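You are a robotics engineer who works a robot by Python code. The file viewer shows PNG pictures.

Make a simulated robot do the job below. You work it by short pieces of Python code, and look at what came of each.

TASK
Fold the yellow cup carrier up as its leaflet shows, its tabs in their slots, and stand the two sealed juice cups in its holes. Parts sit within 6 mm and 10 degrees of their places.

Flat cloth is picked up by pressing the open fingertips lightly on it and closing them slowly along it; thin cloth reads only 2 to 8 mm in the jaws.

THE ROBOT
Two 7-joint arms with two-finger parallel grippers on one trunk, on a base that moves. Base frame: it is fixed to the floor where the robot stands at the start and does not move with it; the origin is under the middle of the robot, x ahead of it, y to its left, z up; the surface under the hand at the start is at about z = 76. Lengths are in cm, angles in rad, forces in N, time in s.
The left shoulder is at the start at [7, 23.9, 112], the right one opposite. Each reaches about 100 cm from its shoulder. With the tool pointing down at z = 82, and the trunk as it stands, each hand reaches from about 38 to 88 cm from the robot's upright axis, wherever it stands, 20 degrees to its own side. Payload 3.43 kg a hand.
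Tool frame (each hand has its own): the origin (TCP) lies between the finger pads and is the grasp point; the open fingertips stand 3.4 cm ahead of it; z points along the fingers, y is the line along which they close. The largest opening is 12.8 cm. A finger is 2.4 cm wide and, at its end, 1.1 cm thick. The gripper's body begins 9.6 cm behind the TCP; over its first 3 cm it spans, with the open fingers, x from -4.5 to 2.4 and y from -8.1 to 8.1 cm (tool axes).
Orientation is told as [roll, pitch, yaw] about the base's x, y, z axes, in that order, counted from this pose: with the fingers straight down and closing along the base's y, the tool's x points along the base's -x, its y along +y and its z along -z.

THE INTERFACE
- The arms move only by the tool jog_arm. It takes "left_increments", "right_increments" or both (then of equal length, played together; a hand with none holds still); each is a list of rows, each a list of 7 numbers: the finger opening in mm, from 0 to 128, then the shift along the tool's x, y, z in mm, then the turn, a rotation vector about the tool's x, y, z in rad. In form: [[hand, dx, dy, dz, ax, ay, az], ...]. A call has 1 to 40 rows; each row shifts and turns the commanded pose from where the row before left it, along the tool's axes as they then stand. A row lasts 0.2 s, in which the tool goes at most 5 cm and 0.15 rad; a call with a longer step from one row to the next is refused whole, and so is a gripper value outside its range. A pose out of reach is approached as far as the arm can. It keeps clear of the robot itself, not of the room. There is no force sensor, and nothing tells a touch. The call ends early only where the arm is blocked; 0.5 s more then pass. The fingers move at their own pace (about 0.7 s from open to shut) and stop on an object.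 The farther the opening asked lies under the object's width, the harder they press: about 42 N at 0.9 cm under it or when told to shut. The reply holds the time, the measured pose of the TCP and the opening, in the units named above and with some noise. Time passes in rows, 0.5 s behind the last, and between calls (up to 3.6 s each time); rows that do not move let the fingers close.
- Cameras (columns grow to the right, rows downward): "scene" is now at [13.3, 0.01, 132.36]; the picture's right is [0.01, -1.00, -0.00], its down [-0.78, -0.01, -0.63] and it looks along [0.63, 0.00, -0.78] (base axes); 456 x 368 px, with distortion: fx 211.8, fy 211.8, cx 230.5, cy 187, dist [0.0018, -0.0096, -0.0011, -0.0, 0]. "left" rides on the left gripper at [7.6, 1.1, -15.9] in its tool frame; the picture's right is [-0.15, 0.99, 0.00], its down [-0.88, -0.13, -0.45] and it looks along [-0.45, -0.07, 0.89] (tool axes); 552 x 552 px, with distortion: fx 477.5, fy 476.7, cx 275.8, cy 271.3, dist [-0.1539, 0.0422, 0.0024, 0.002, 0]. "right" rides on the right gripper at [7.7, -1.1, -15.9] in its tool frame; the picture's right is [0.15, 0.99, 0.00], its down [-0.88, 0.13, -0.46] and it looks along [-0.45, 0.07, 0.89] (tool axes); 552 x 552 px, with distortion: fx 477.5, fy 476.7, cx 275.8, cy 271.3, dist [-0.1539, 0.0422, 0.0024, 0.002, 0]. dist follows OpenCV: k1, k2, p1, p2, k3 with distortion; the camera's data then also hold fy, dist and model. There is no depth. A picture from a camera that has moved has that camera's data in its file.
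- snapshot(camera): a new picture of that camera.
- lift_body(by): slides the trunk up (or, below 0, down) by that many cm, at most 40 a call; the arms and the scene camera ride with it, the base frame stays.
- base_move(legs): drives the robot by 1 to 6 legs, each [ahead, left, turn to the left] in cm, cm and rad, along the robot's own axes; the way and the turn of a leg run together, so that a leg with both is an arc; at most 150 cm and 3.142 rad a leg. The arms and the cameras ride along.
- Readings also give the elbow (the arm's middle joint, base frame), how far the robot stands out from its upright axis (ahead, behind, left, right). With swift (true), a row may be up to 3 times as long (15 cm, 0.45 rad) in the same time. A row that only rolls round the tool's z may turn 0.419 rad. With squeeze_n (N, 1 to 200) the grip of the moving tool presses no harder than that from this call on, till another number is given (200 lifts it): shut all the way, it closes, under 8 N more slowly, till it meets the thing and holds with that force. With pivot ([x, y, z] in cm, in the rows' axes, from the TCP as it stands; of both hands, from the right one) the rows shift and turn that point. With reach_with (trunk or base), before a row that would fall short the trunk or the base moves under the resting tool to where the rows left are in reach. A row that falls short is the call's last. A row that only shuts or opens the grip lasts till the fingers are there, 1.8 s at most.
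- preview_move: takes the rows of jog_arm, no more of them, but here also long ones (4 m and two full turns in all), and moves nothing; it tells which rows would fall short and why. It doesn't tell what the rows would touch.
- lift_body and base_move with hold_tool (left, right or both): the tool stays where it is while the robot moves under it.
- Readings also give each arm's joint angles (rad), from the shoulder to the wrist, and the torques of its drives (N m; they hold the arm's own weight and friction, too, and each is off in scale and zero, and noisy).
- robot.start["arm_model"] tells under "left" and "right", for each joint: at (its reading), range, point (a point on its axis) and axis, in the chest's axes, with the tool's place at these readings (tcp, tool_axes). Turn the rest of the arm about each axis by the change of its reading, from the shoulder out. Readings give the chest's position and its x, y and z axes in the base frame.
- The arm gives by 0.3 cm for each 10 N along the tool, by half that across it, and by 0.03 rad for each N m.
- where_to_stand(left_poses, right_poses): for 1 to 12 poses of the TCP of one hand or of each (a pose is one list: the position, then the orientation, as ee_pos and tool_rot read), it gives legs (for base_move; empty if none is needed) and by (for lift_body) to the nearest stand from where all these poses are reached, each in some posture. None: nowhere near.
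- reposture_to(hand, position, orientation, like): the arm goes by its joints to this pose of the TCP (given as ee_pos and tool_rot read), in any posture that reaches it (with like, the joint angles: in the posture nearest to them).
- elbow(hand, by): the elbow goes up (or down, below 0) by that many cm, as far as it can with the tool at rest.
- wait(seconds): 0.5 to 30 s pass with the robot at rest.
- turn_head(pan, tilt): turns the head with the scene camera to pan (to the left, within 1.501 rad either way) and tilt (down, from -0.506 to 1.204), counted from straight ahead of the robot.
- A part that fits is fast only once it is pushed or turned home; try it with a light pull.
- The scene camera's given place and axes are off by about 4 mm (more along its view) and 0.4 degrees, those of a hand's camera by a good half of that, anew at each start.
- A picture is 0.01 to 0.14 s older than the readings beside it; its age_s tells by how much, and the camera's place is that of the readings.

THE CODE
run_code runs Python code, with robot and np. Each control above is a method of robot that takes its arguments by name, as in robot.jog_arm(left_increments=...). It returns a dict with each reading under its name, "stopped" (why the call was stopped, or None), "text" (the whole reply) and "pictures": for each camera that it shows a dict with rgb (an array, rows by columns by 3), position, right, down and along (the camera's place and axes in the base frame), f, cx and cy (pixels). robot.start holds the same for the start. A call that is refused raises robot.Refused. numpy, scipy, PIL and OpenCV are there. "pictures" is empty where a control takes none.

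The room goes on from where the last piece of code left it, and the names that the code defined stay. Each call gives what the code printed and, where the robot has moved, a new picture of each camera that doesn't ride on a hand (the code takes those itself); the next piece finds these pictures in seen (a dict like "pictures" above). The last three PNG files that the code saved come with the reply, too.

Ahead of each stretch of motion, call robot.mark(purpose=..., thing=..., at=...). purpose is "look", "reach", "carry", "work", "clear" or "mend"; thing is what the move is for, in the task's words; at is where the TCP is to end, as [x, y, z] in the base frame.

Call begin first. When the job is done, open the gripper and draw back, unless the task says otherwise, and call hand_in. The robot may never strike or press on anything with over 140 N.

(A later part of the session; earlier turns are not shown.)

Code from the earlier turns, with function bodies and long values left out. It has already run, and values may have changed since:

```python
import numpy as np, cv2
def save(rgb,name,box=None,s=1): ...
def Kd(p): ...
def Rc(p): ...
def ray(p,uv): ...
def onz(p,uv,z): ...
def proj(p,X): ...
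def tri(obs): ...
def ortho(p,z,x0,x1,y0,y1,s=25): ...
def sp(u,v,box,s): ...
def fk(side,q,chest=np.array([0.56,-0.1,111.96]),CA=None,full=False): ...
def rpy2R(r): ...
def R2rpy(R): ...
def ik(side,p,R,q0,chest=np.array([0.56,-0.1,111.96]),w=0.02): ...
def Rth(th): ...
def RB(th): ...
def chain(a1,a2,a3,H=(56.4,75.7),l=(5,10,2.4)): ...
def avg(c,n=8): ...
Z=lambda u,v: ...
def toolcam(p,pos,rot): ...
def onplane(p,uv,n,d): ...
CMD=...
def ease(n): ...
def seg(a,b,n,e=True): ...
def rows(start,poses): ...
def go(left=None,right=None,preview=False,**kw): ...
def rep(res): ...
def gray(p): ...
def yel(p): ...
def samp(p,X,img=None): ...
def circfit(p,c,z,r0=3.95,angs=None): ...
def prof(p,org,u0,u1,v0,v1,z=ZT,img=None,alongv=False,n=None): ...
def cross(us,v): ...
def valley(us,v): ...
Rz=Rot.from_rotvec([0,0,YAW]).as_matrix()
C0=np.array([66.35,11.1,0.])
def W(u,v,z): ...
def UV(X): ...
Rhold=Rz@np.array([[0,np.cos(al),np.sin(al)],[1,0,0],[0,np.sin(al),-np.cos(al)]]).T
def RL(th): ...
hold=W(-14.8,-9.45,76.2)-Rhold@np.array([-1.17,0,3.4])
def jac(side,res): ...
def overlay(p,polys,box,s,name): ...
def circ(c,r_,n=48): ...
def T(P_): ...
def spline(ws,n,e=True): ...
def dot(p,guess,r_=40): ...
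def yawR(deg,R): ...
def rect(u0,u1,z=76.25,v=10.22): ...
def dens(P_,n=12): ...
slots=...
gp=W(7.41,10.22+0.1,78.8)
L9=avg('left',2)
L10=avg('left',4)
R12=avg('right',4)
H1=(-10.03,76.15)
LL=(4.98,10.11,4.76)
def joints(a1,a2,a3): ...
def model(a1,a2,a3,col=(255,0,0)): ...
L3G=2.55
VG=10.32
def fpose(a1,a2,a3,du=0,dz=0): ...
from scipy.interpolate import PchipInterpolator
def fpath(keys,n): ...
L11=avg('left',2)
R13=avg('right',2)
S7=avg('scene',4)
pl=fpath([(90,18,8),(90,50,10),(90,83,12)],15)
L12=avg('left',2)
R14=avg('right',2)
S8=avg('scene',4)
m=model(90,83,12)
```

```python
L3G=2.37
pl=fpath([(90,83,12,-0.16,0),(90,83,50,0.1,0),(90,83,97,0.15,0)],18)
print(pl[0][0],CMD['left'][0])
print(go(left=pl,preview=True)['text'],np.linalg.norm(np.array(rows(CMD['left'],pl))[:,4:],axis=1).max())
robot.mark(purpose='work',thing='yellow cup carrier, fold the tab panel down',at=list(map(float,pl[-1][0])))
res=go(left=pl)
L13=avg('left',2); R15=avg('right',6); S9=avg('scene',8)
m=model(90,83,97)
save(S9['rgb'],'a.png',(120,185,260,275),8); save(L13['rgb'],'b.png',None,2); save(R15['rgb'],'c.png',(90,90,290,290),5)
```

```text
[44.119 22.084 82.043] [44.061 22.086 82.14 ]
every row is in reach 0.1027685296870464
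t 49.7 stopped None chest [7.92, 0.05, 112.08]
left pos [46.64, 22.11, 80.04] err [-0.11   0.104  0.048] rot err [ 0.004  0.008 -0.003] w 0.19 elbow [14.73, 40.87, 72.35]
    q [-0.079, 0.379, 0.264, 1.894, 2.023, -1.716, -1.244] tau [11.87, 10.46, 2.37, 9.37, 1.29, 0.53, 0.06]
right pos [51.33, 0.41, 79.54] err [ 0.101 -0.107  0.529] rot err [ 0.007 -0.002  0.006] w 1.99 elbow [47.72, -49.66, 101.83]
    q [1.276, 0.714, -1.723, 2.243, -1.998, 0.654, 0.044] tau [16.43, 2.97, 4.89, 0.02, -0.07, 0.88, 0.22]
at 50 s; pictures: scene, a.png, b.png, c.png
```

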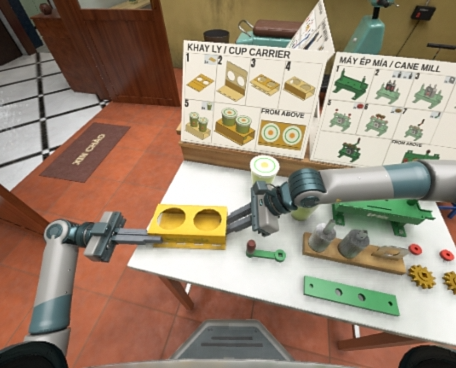

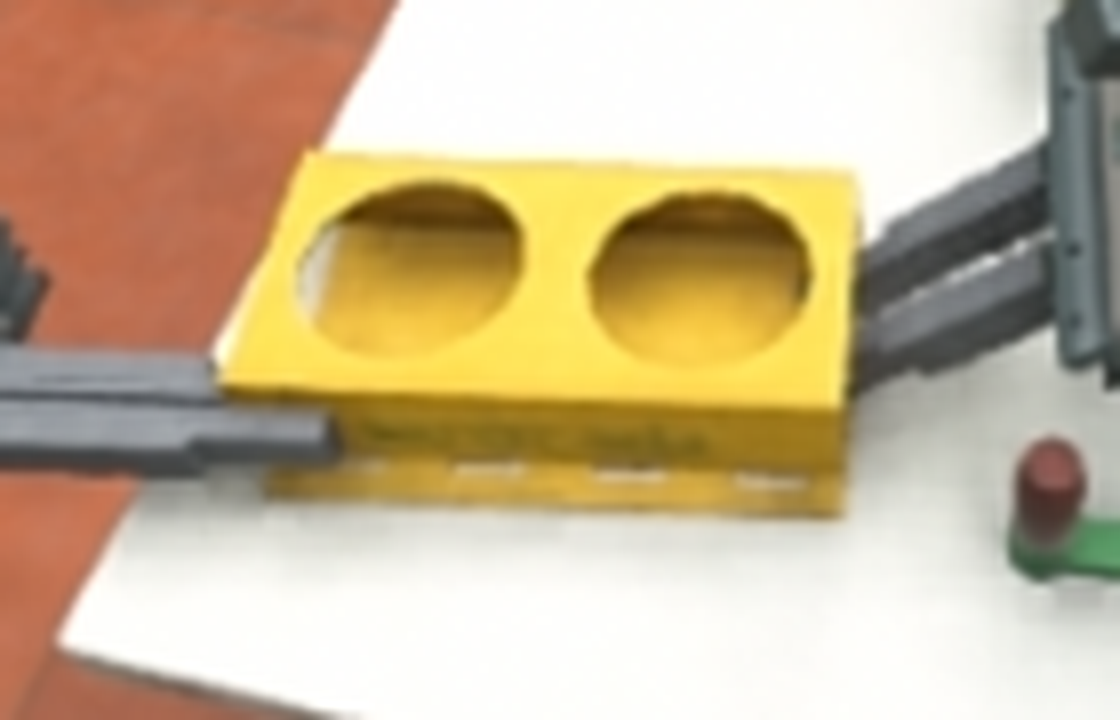

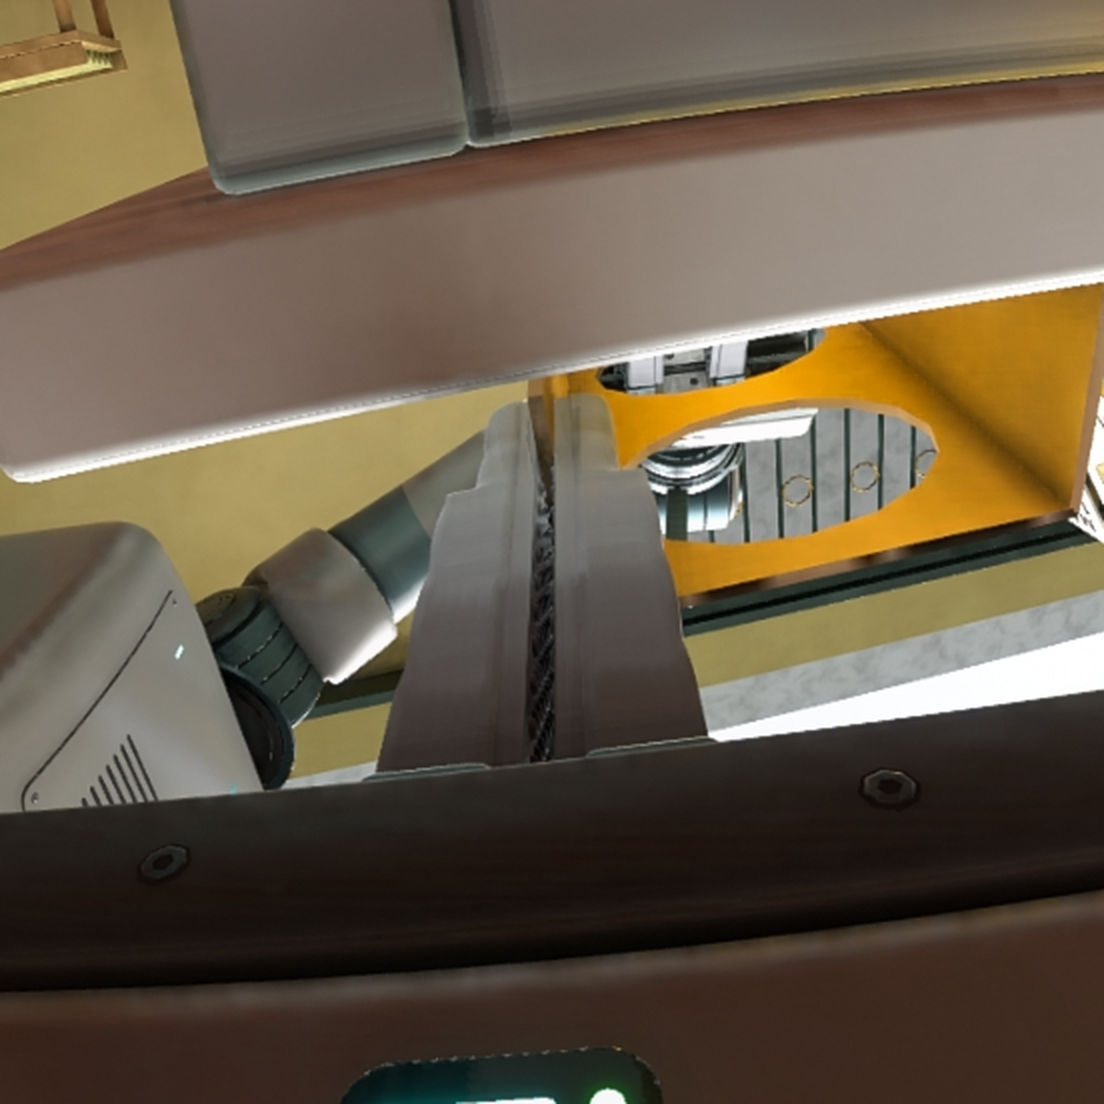

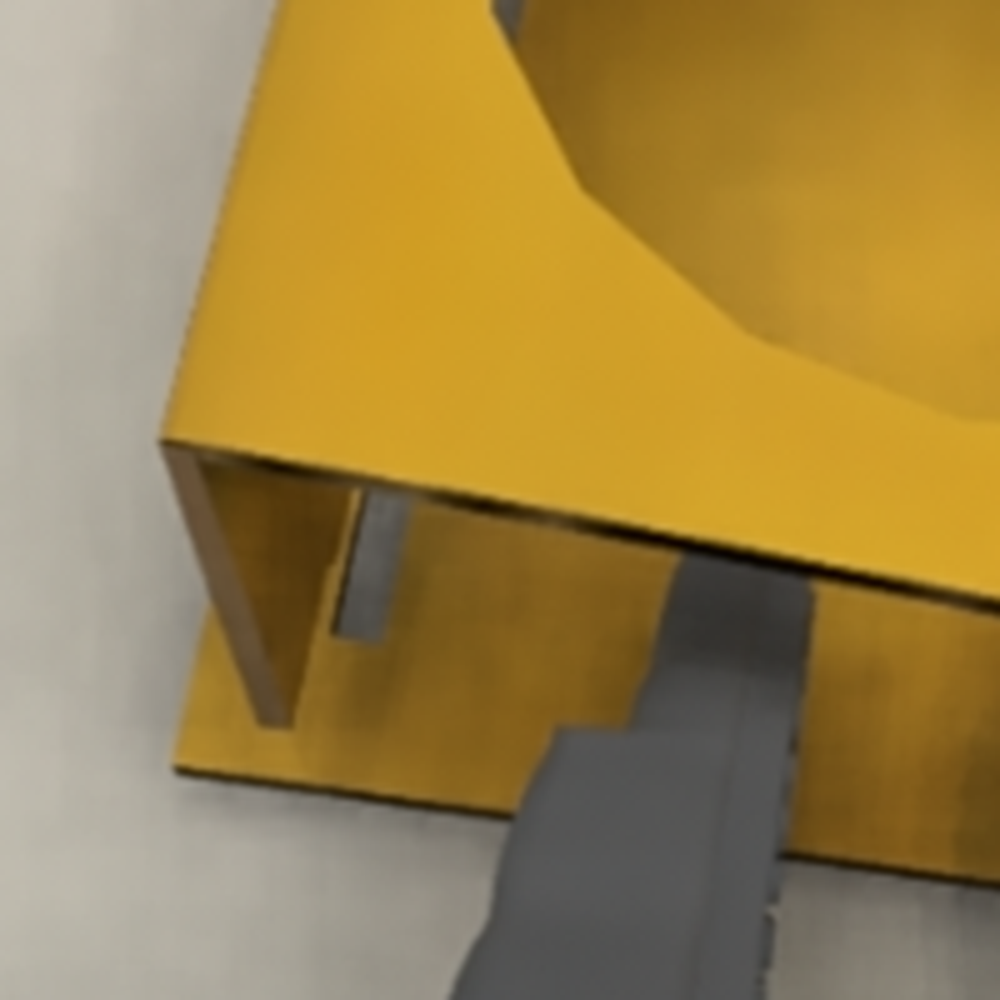

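```python
B=lambda u,v:sp(u,v,(90,90),5)
ev=Rz@np.array([0,1,0.]); eu=Rz@np.array([1,0,0.])
zb=76.3
base_pts=UV(onz(R15,[B(174,765),B(500,813),B(900,866)],zb)); print('base edge',base_pts)
slot=UV(onz(R15,[B(333,636),B(384,642),B(361,491),B(413,500)],zb)); print('slot',slot,slot[:,0].mean())
ve=base_pts[:,1].mean()
wall=UV(onplane(R15,[B(259,725),B(291,729),B(160,440),B(195,450)],ev,ev@C0+ve)); print('wall',wall)
print('tcp',UV(res['left_ee_pos']),UV(CMD['left'][0]))
for z in (77.3,77.6): print(z,UV(onz(R15,[B(259,725),B(291,729),B(325,575)],z)))
# scene: line of top front edge against the base's near edge
g_=yel(S9); gg=gray(S9).sum(2)
def sprof(p,z,u0,u1,v,img):
    us=np.arange(u0,u1,0.02); vs=np.linspace(v-1.5,v+1.5,20); U,V=np.meshgrid(us,vs,indexing='ij')
    X=np.c_[U.ravel(),V.ravel(),np.full(U.size,z)]@Rz.T+C0
    return us,samp(p,X,img).reshape(U.shape).mean(1)
print('top front edge',[cross(*sprof(S9,82.5,-21.4,-19.6,v,gg)) for v in (-8,-4,0,4)])
print('top back edge',[cross(*sprof(S9,81.3,-11.1,-9.3,v,g_)) for v in (-8,-4,0,4,8)])
print('near edge',[cross(*sprof(S9,76.2,-22.6,-20.9,v,g_)) for v in (-8,-4,0,4,8)])
```

```text
base edge [[-21.386 -10.206  76.3  ]
 [-18.471 -10.247  76.3  ]
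 [-14.928 -10.238  76.3  ]]
slot [[-20.235  -8.787  76.3  ]
 [-19.772  -8.78   76.3  ]
 [-20.264  -7.312  76.3  ]
 [-19.775  -7.334  76.3  ]] -20.01158900979757
wall [[-20.405 -10.231  77.628]
 [-20.135 -10.231  77.634]
 [-20.283 -10.231  82.487]
 [-20.068 -10.231  82.41 ]]
tcp [-20.028  10.42   80.04 ] [-19.915  10.32   79.992]
77.3 [[-20.483 -10.107  77.3  ]
 [-20.209 -10.104  77.3  ]
 [-20.202  -8.656  77.3  ]]
77.6 [[-20.412 -10.22   77.6  ]
 [-20.143 -10.218  77.6  ]
 [-20.136  -8.793  77.6  ]]
top front edge [np.float64(-20.725), np.float64(-20.696), np.float64(-20.701), np.float64(-20.655)]
top back edge [np.float64(-10.609), np.float64(-10.637), np.float64(-10.589), np.float64(-10.615), np.float64(-10.554)]
near edge [np.float64(-21.804), np.float64(-21.754), np.float64(-21.702), np.float64(-21.712), np.float64(-21.786)]
at 50 s; pictures: none, as the robot has not moved
```

```python
p0=CMD['left'][0].copy()
t1=[p0+0.23*eu+[0,0,-0.85],RL(270.7),0]
robot.mark(purpose='work',thing='yellow cup carrier, tabs into the slots',at=list(map(float,t1[0]+[0,0,-0.6])))
res=go(left=seg(CMD['left'],t1,4))
R16=avg('right',6); S10=avg('scene',8)
save(S10['rgb'],'a.png',(120,185,260,275),8); save(R16['rgb'],'c.png',(120,165,220,265),10)
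```

```text
t 50.9 stopped None chest [7.97, 0.0, 112.02]
left pos [46.87, 22.12, 79.12] err [-0.11   0.121 -0.022] rot err [ 0.001  0.002 -0.002] w 0.19 elbow [14.4, 41.62, 72.79]
    q [-0.086, 0.412, 0.225, 1.873, 2.039, -1.677, -1.304] tau [10.39, 11.8, 2.06, 9.14, 1.3, 0.79, 0.06]
right pos [51.33, 0.41, 79.54] err [ 0.101 -0.107  0.529] rot err [ 0.008 -0.002  0.003] w 1.99 elbow [47.72, -49.66, 101.83]
    q [1.279, 0.714, -1.723, 2.244, -1.997, 0.656, 0.044] tau [16.37, 2.06, 4.73, -0.02, -0.12, 0.8, 0.17]
at 51 s; pictures: scene, a.png, c.png
```

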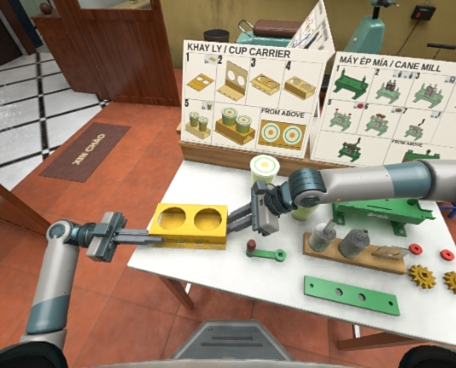

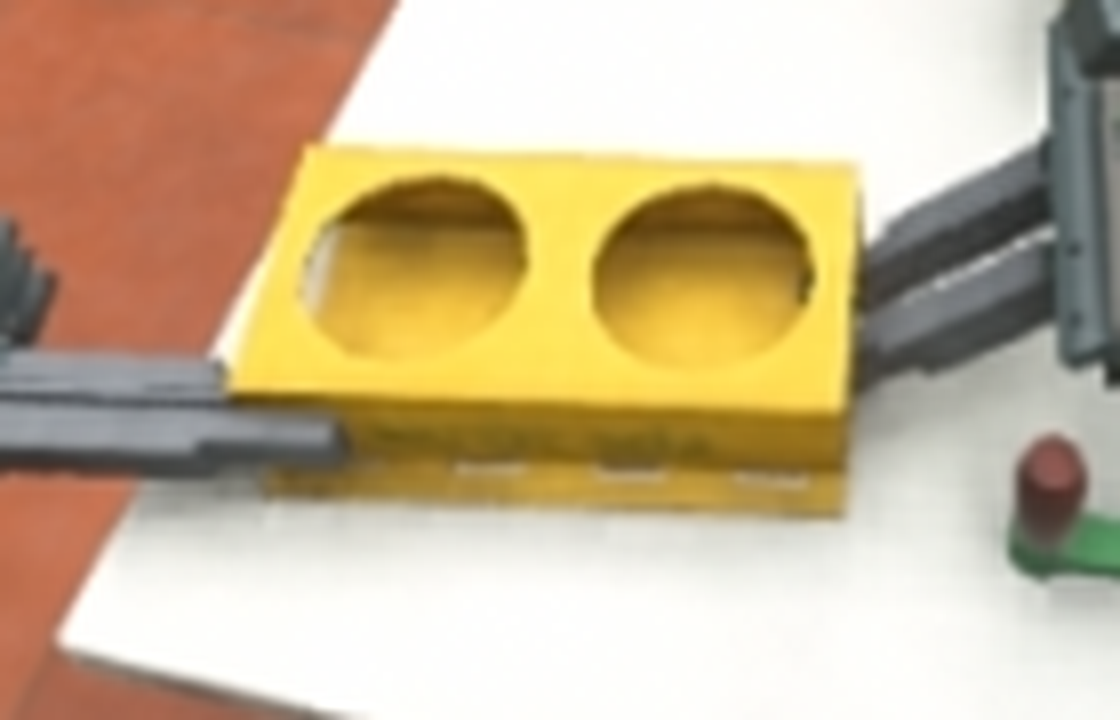

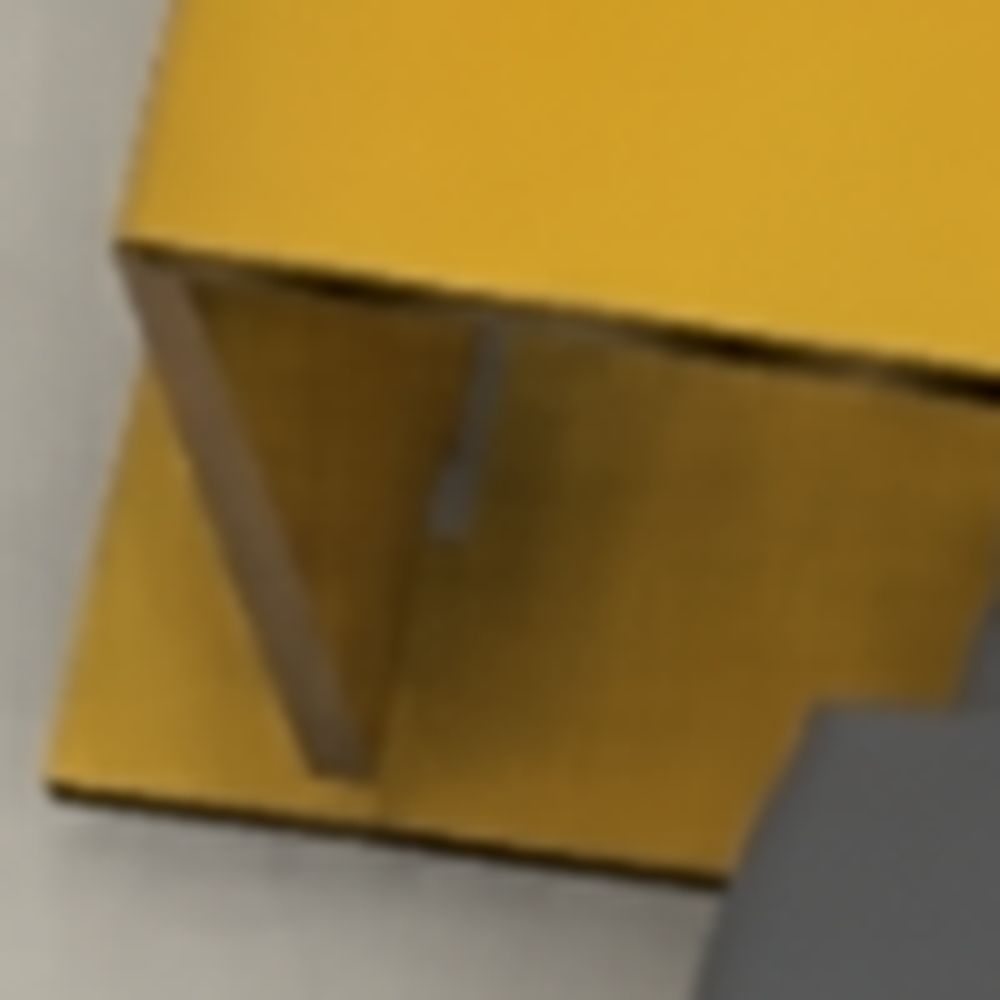

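```python
B2=lambda u,v:sp(u,v,(120,165),10)
def wallmeas(p,pts,cam=R15):
    q=dict(cam)
    return UV(onplane(q,[B2(*a) for a in pts],ev,ev@C0+ve))
print('base',UV(onz(R15,[B2(47,781),B2(700,868)],zb)),'slot inner edge',UV(onz(R15,[B2(468,542),B2(511,325)],zb)))
print('wall',wallmeas(R16,[(306,771),(371,779),(112,245),(187,278)]))
print('tab inner bottom',UV(onz(R15,[B2(450,460),B2(480,320)],76.45)))
```

```text
base [[-21.392 -10.209  76.3  ]
 [-18.48  -10.209  76.3  ]] slot inner edge [[-19.767  -8.816  76.3  ]
 [-19.775  -7.72   76.3  ]]
wall [[-20.138 -10.231  76.924]
 [-19.855 -10.231  76.932]
 [-20.116 -10.231  81.746]
 [-19.89  -10.231  81.569]]
tab inner bottom [[-19.893  -8.496  76.45 ]
 [-19.89   -7.788  76.45 ]]
at 51 s; pictures: none, as the robot has not moved
```

```python
t2=[CMD['left'][0]+[0,0,-0.8],RL(270.7),0]
res=go(left=seg(CMD['left'],t2,5))
R17=avg('right',6); S11=avg('scene',8)
save(S11['rgb'],'a.png',(120,185,260,275),8); save(R17['rgb'],'c.png',(120,165,220,265),10)
```

```text
t 52.2 stopped None chest [7.81, 0.01, 111.94]
left pos [46.85, 22.06, 78.69] err [-0.13   0.061  0.348] rot err [-0.    -0.01  -0.007] w 0.19 elbow [14.65, 41.76, 73.25]
    q [-0.086, 0.408, 0.222, 1.857, 2.033, -1.684, -1.328] tau [8.0, 11.17, 1.61, 5.05, -1.11, 0.29, 0.41]
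right pos [51.11, 0.5, 79.44] err [-0.119 -0.017  0.429] rot err [ 0.008 -0.003  0.004] w 1.99 elbow [47.54, -49.75, 101.45]
    q [1.278, 0.714, -1.723, 2.244, -1.998, 0.654, 0.045] tau [16.35, 1.96, 4.71, -0.17, 0.09, 0.82, 0.1]
at 52 s; pictures: scene, a.png, c.png
```

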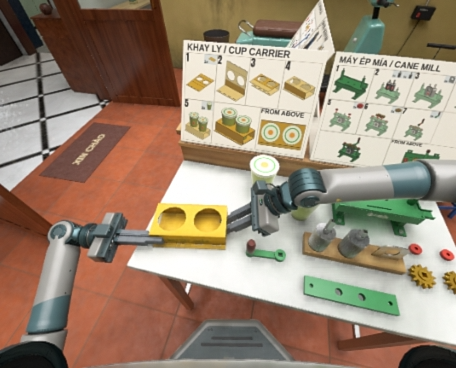

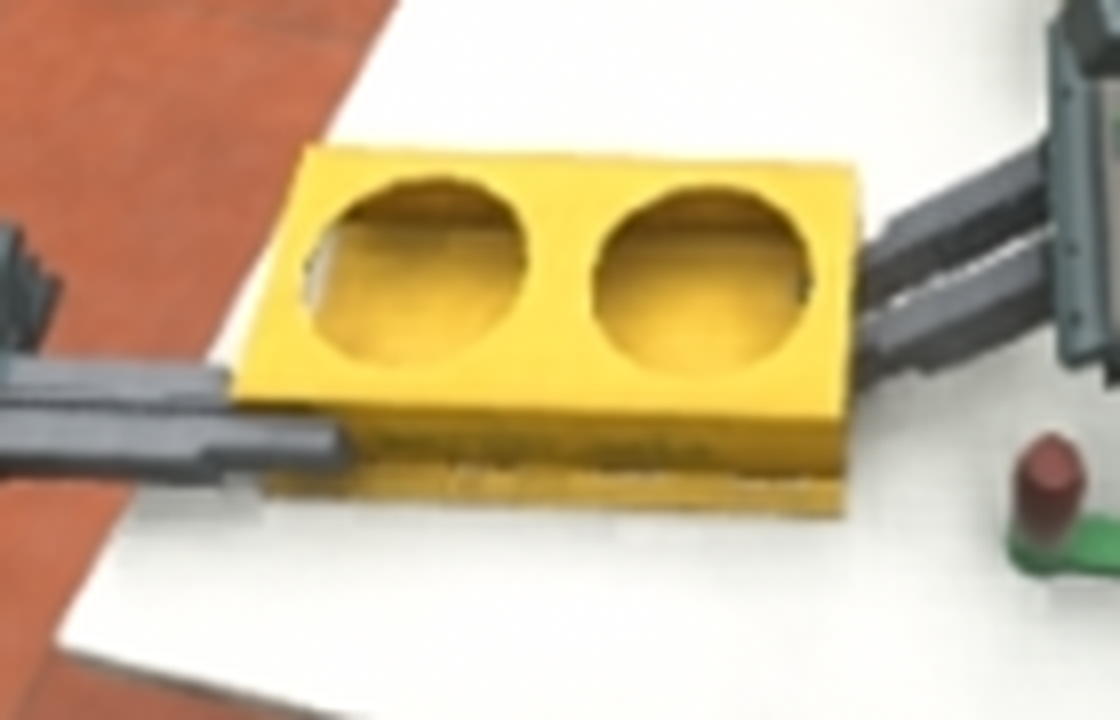

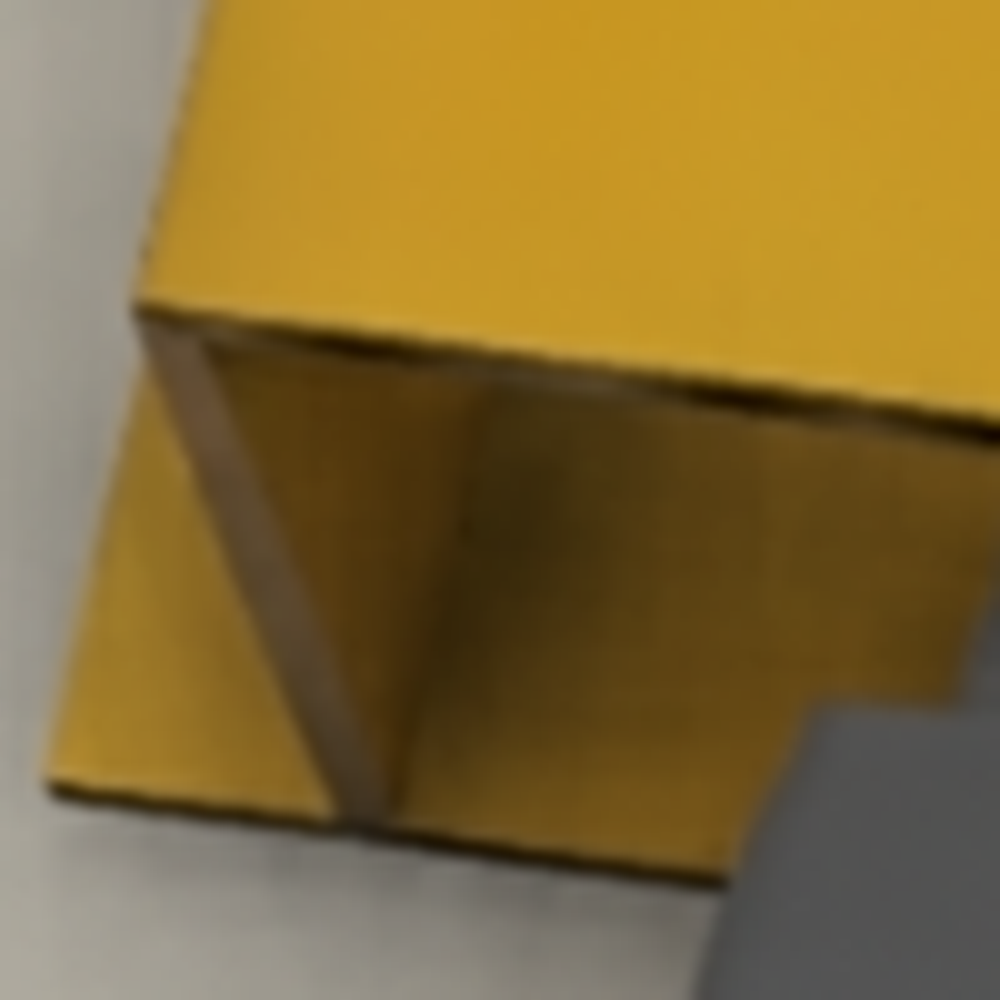

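```python
print('wall seated',wallmeas(R17,[(332,820),(395,826),(133,305),(205,345)]))
seat=CMD['left'][0].copy()
robot.mark(purpose='work',thing='yellow cup carrier, light pull on the tabs',at=list(map(float,seat+[0,0,0.65])))
res=go(left=seg(CMD['left'],[seat+[0,0,0.65],RL(270.7),0],4))
R18=avg('right',6); S12=avg('scene',8)
save(S12['rgb'],'a.png',(120,185,260,275),8); save(R18['rgb'],'c.png',(120,165,220,265),10)
```

```text
wall seated [[-20.105 -10.231  76.346]
 [-19.821 -10.231  76.378]
 [-20.121 -10.231  81.304]
 [-19.909 -10.231  81.058]]
t 53.2 stopped None chest [7.98, 0.04, 111.95]
left pos [47.04, 22.1, 78.86] err [ 0.06   0.101 -0.132] rot err [ 0.005 -0.001 -0.008] w 0.19 elbow [14.45, 41.74, 72.85]
    q [-0.084, 0.412, 0.22, 1.866, 2.033, -1.679, -1.309] tau [10.37, 11.8, 3.44, 9.05, 1.65, 0.62, 0.26]
right pos [51.11, 0.5, 79.44] err [-0.119 -0.017  0.429] rot err [ 0.008 -0.003  0.004] w 1.99 elbow [47.54, -49.75, 101.45]
    q [1.278, 0.714, -1.721, 2.246, -1.998, 0.656, 0.045] tau [16.21, 2.48, 5.28, -0.45, -0.08, 0.78, 0.07]
at 53 s; pictures: scene, a.png, c.png
```

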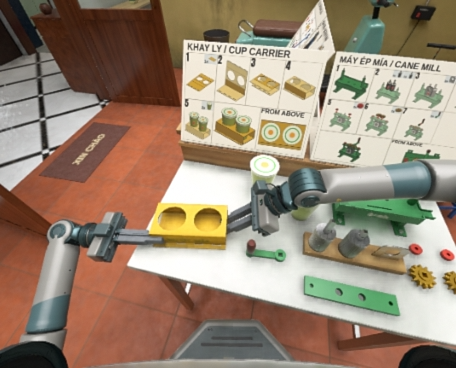

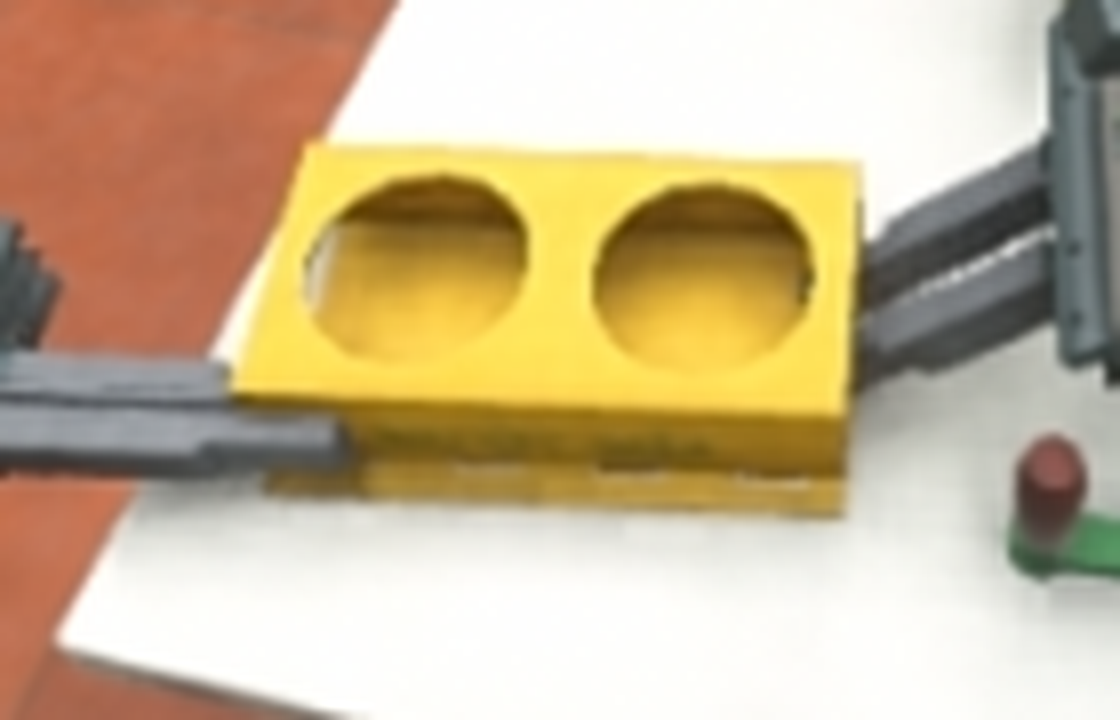

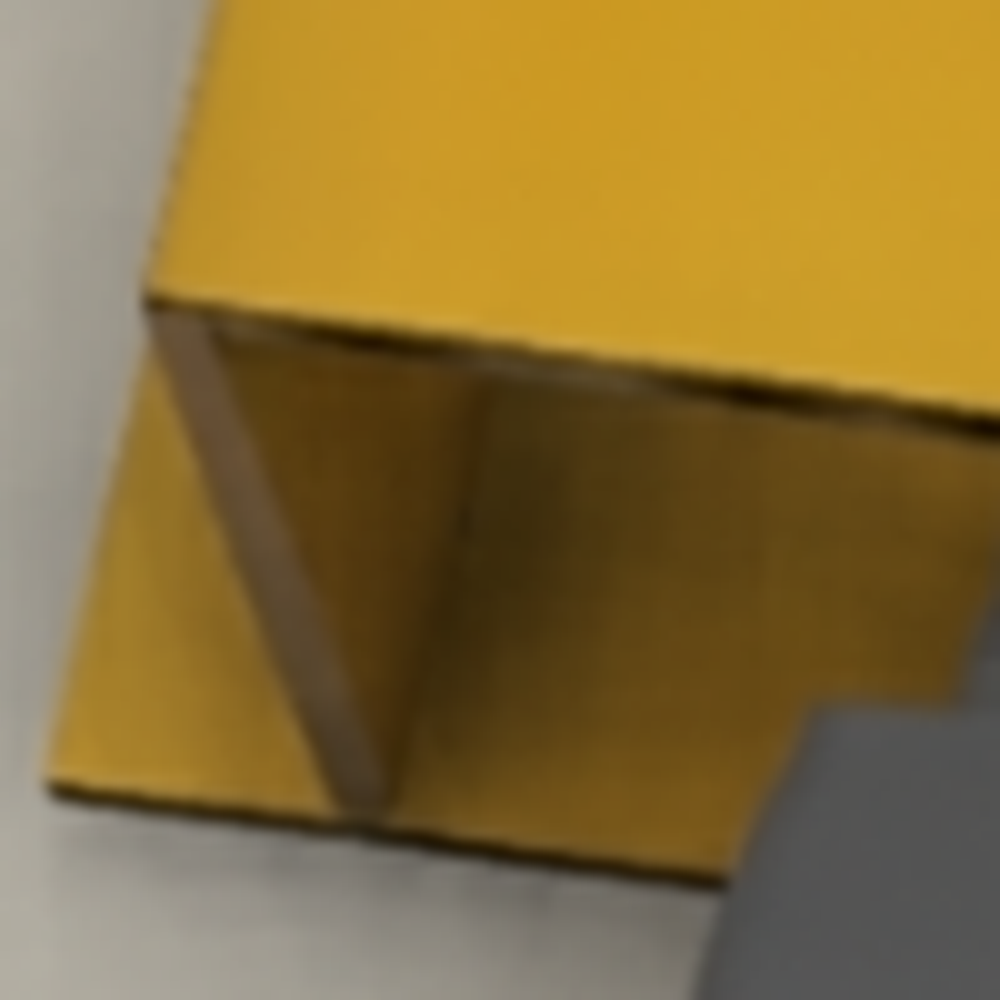

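```python
res=go(left=seg(CMD['left'],[seat+[0,0,1.05],RL(270.7),0],3))
R19=avg('right',6); S13=avg('scene',8)
save(S13['rgb'],'a.png',(120,185,260,275),8); save(R19['rgb'],'c.png',(120,165,220,265),10)
```

```text
t 54.4 stopped None chest [8.03, 0.02, 111.96]
left pos [46.97, 22.17, 79.18] err [-0.01   0.171 -0.212] rot err [ 0.016  0.006 -0.001] w 0.19 elbow [14.46, 42.01, 72.93]
    q [-0.087, 0.419, 0.223, 1.885, 2.03, -1.67, -1.29] tau [12.66, 11.09, 3.51, 10.43, 3.15, 0.54, -0.06]
right pos [51.11, 0.51, 79.45] err [-0.119 -0.007  0.439] rot err [ 0.007 -0.002  0.007] w 1.99 elbow [47.47, -49.52, 101.47]
    q [1.279, 0.714, -1.723, 2.244, -1.993, 0.654, 0.04] tau [16.65, 2.42, 4.91, -0.12, 0.05, 0.87, 0.17]
at 54 s; pictures: scene, a.png, c.png
```

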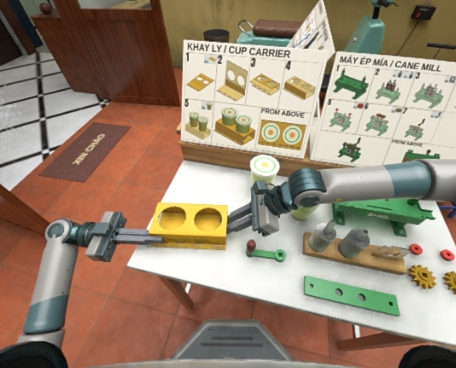

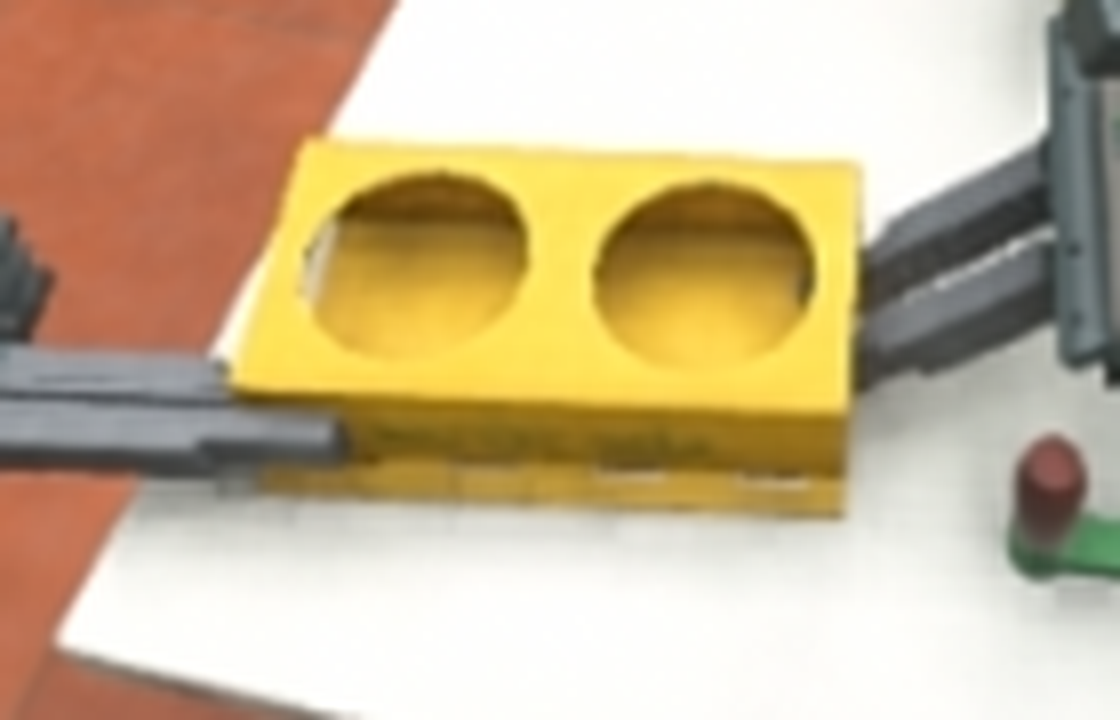

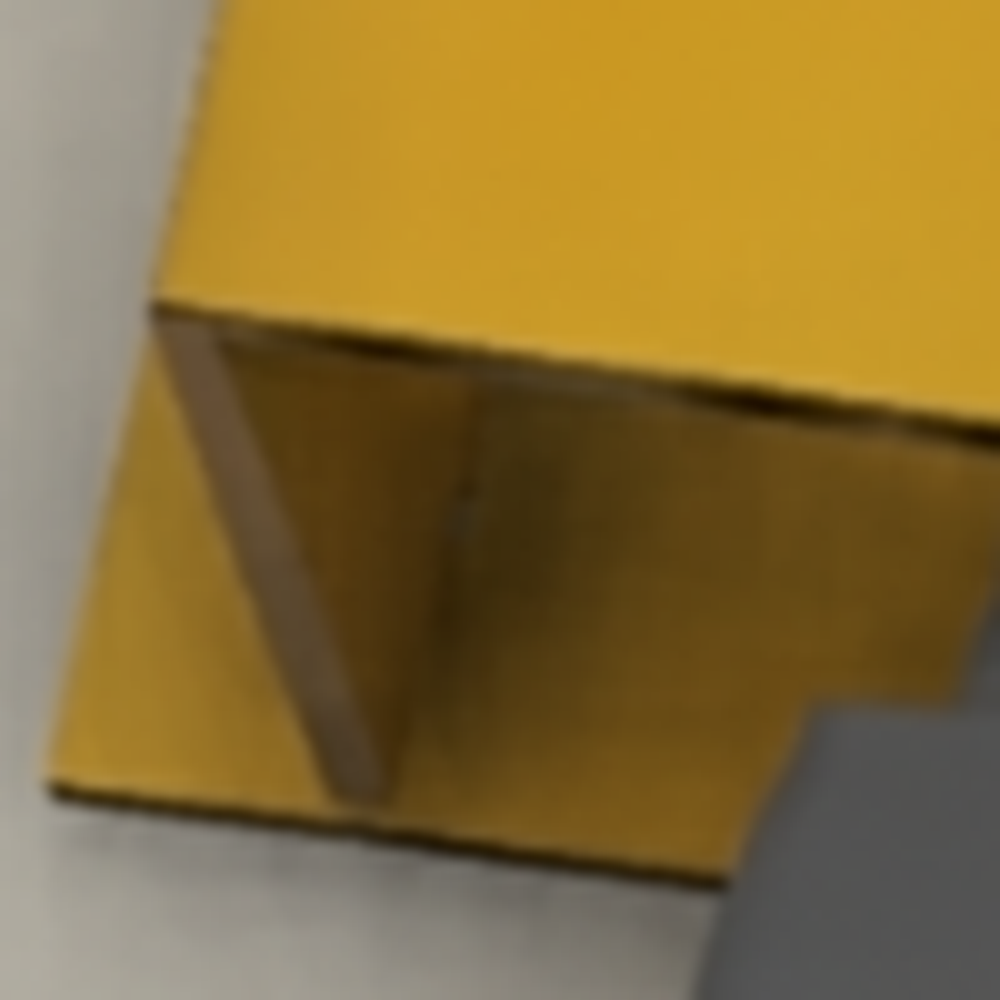

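```python
robot.mark(purpose='work',thing='yellow cup carrier, set down',at=list(map(float,seat+[0,0,0.2])))
res=go(left=seg(CMD['left'],[seat+[0,0,0.15],RL(270.7),0],4))
R20=avg('right',3)
end=seat+12*ev+[-1,0,5]
robot.mark(purpose='clear',thing='yellow cup carrier',at=list(map(float,end)))
a_=[seat+[0,0,0.4],RL(270.7),16]
pl=[a_,a_]+spline([a_,[seat+5*ev+[0,0,0.6],RL(270.7),18],[end,RL(270.7),60]],9)
print(go(left=pl,preview=True)['text'])
res=go(left=pl)
R21=avg('right',6); S14=avg('scene',8); L14=avg('left',2)
save(S14['rgb'],'a.png',(120,185,260,275),8); save(R21['rgb'],'c.png',(120,165,220,265),8); save(L14['rgb'],'b.png',None,2)
```

```text
t 55.6 stopped None chest [7.95, 0.02, 111.98]
left pos [46.93, 22.04, 78.67] err [-0.05   0.041  0.178] rot err [-0.001 -0.013 -0.002] w 0.19 elbow [14.36, 41.71, 72.83]
    q [-0.089, 0.408, 0.223, 1.861, 2.033, -1.681, -1.33] tau [8.97, 10.54, 2.05, 7.32, 0.3, 0.25, 0.44]
right pos [51.11, 0.51, 79.44] err [-0.119 -0.007  0.429] rot err [ 0.007 -0.004  0.006] w 1.99 elbow [47.47, -49.52, 101.47]
    q [1.278, 0.714, -1.723, 2.244, -1.997, 0.654, 0.042] tau [16.25, 2.58, 4.34, 0.23, 0.08, 0.83, 0.18]
every row is in reach
t 58.2 stopped None chest [7.86, -0.03, 112.01]
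left pos [46.25, 33.95, 83.25] err [-0.086 -0.044 -0.092] rot err [0.    0.001 0.001] w 5.96 elbow [14.36, 50.75, 78.4]
    q [-0.113, 0.653, 0.321, 1.747, 2.281, -1.738, -1.36] tau [10.46, 16.21, 4.84, 6.94, 1.53, 0.18, 0.22]
right pos [51.11, 0.52, 79.44] err [-0.119  0.003  0.429] rot err [ 0.007 -0.002  0.005] w 1.99 elbow [47.47, -49.52, 101.47]
    q [1.278, 0.714, -1.723, 2.244, -1.997, 0.654, 0.042] tau [16.6, 2.34, 4.9, -0.33, 0.0, 0.79, 0.19]
at 58 s; pictures: scene, a.png, c.png, b.png
```

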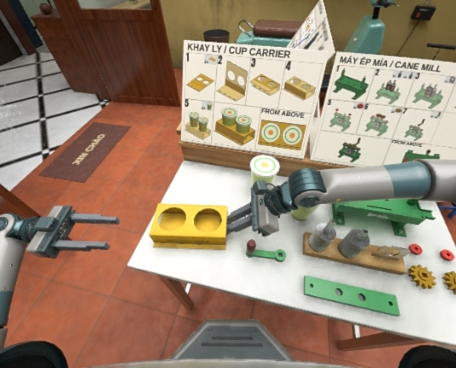

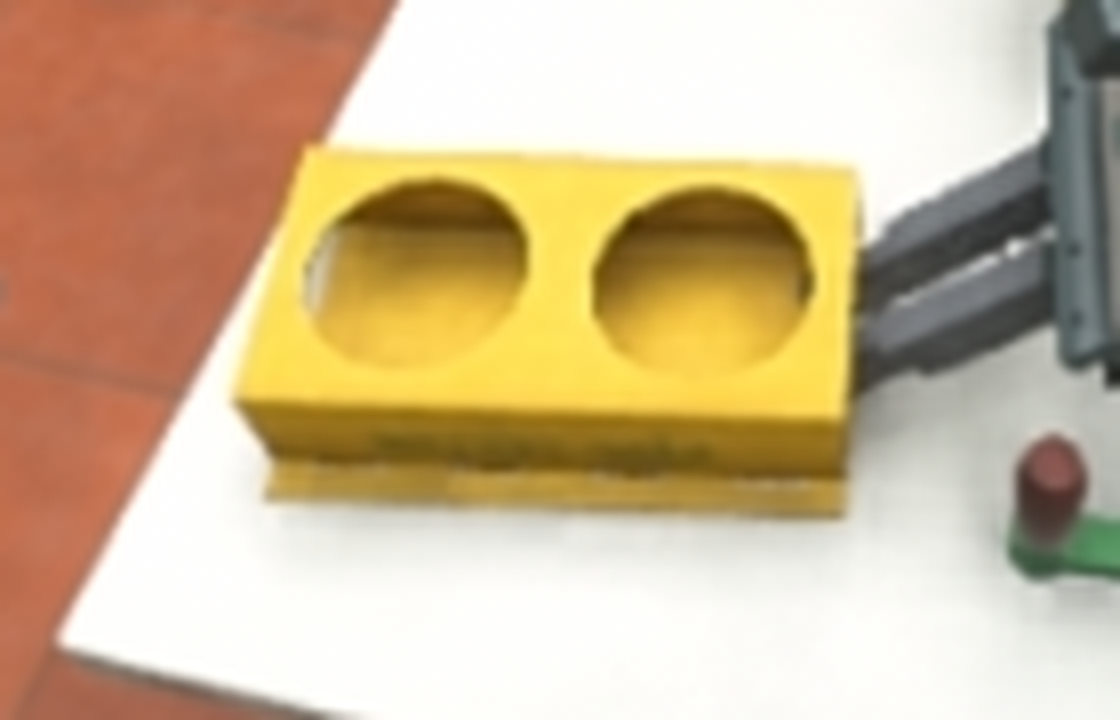

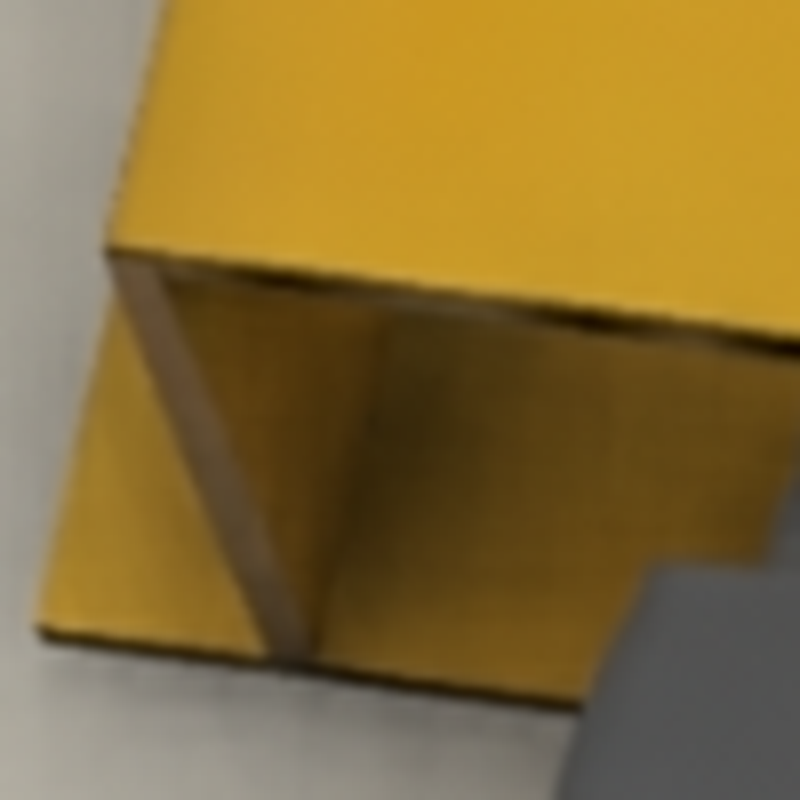

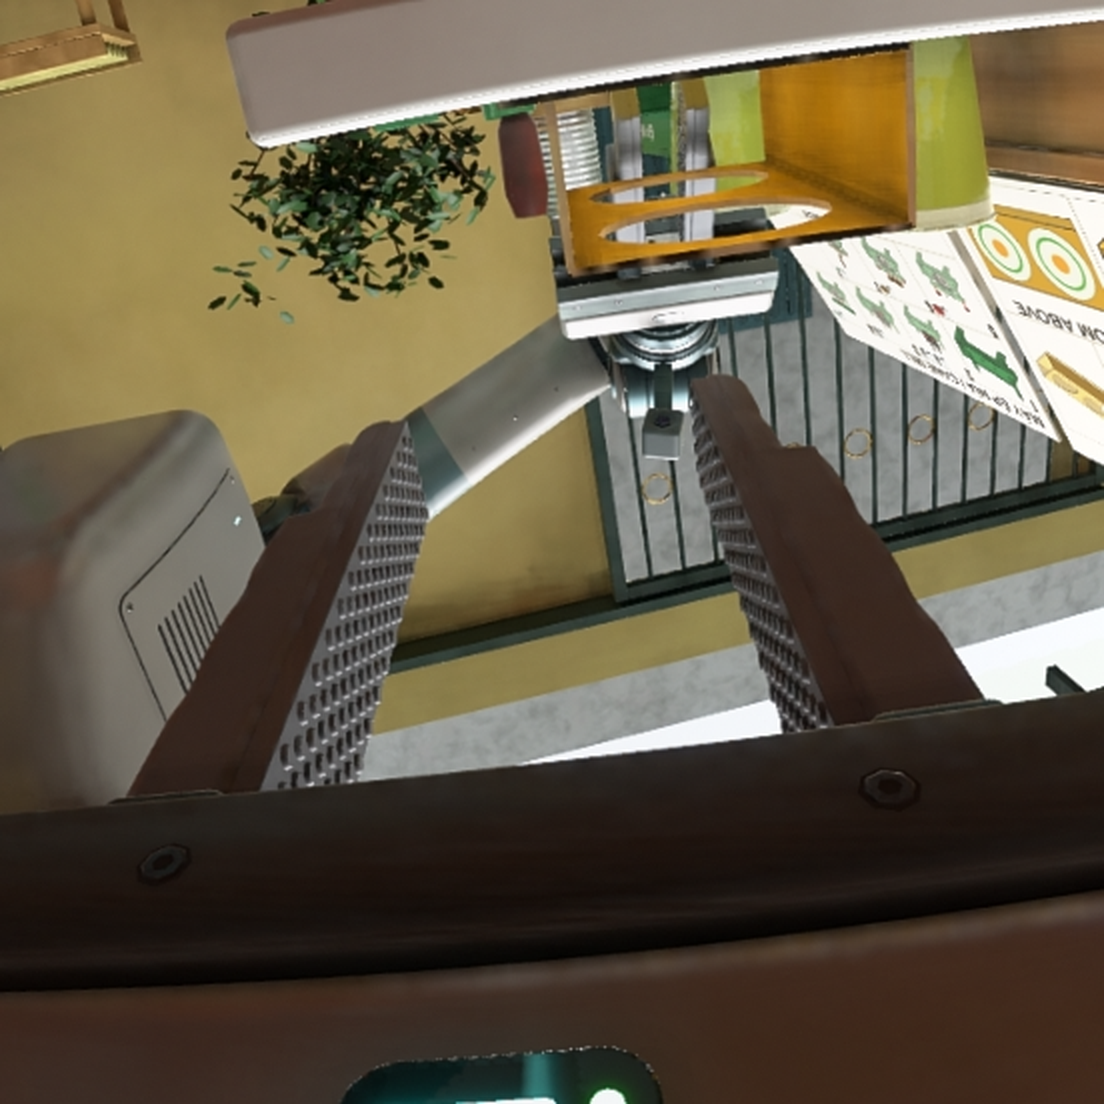

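```python
out=hold+[0,0,0.15]-6.5*Rhold[:,2]
robot.mark(purpose='clear',thing='yellow cup carrier',at=list(map(float,out+[0,0,3])))
pr=spline([CMD['right'],[hold+[0,0,0.15]-0.3*Rhold[:,2],Rhold,20],[hold+[0,0,0.15]-4*Rhold[:,2],Rhold,20],[out+[0,0,3],Rhold,30]],9)
res=go(right=pr)
R22=avg('right',4); S15=avg('scene',6)
for z in (81.3,):
    h1=circfit(R22,W(-15,5,0),z)[0] if False else None
save(R22['rgb'],'c.png',None,2); save(ortho(R22,81.3,42,60,-3,25,36),'b.png'); save(S15['rgb'],'a.png',(130,130,350,290),5)
```

```text
t 60.8 stopped None chest [7.91, -0.04, 111.99]
left pos [46.28, 33.95, 83.23] err [-0.056 -0.044 -0.112] rot err [-0.     0.002  0.002] w 5.96 elbow [14.04, 50.49, 78.35]
    q [-0.113, 0.653, 0.321, 1.747, 2.281, -1.738, -1.36] tau [9.49, 15.66, 5.05, 8.17, 1.22, 0.15, 0.2]
right pos [51.03, -4.08, 87.43] err [-0.063 -0.003  0.252] rot err [-0.004 -0.001  0.002] w 2.98 elbow [45.18, -53.79, 107.94]
    q [1.442, 0.846, -1.676, 2.347, -1.747, 0.705, -0.044] tau [20.06, 1.42, 9.09, -0.17, 0.05, -0.58, 0.13]
at 61 s; pictures: scene, c.png, b.png, a.png
```

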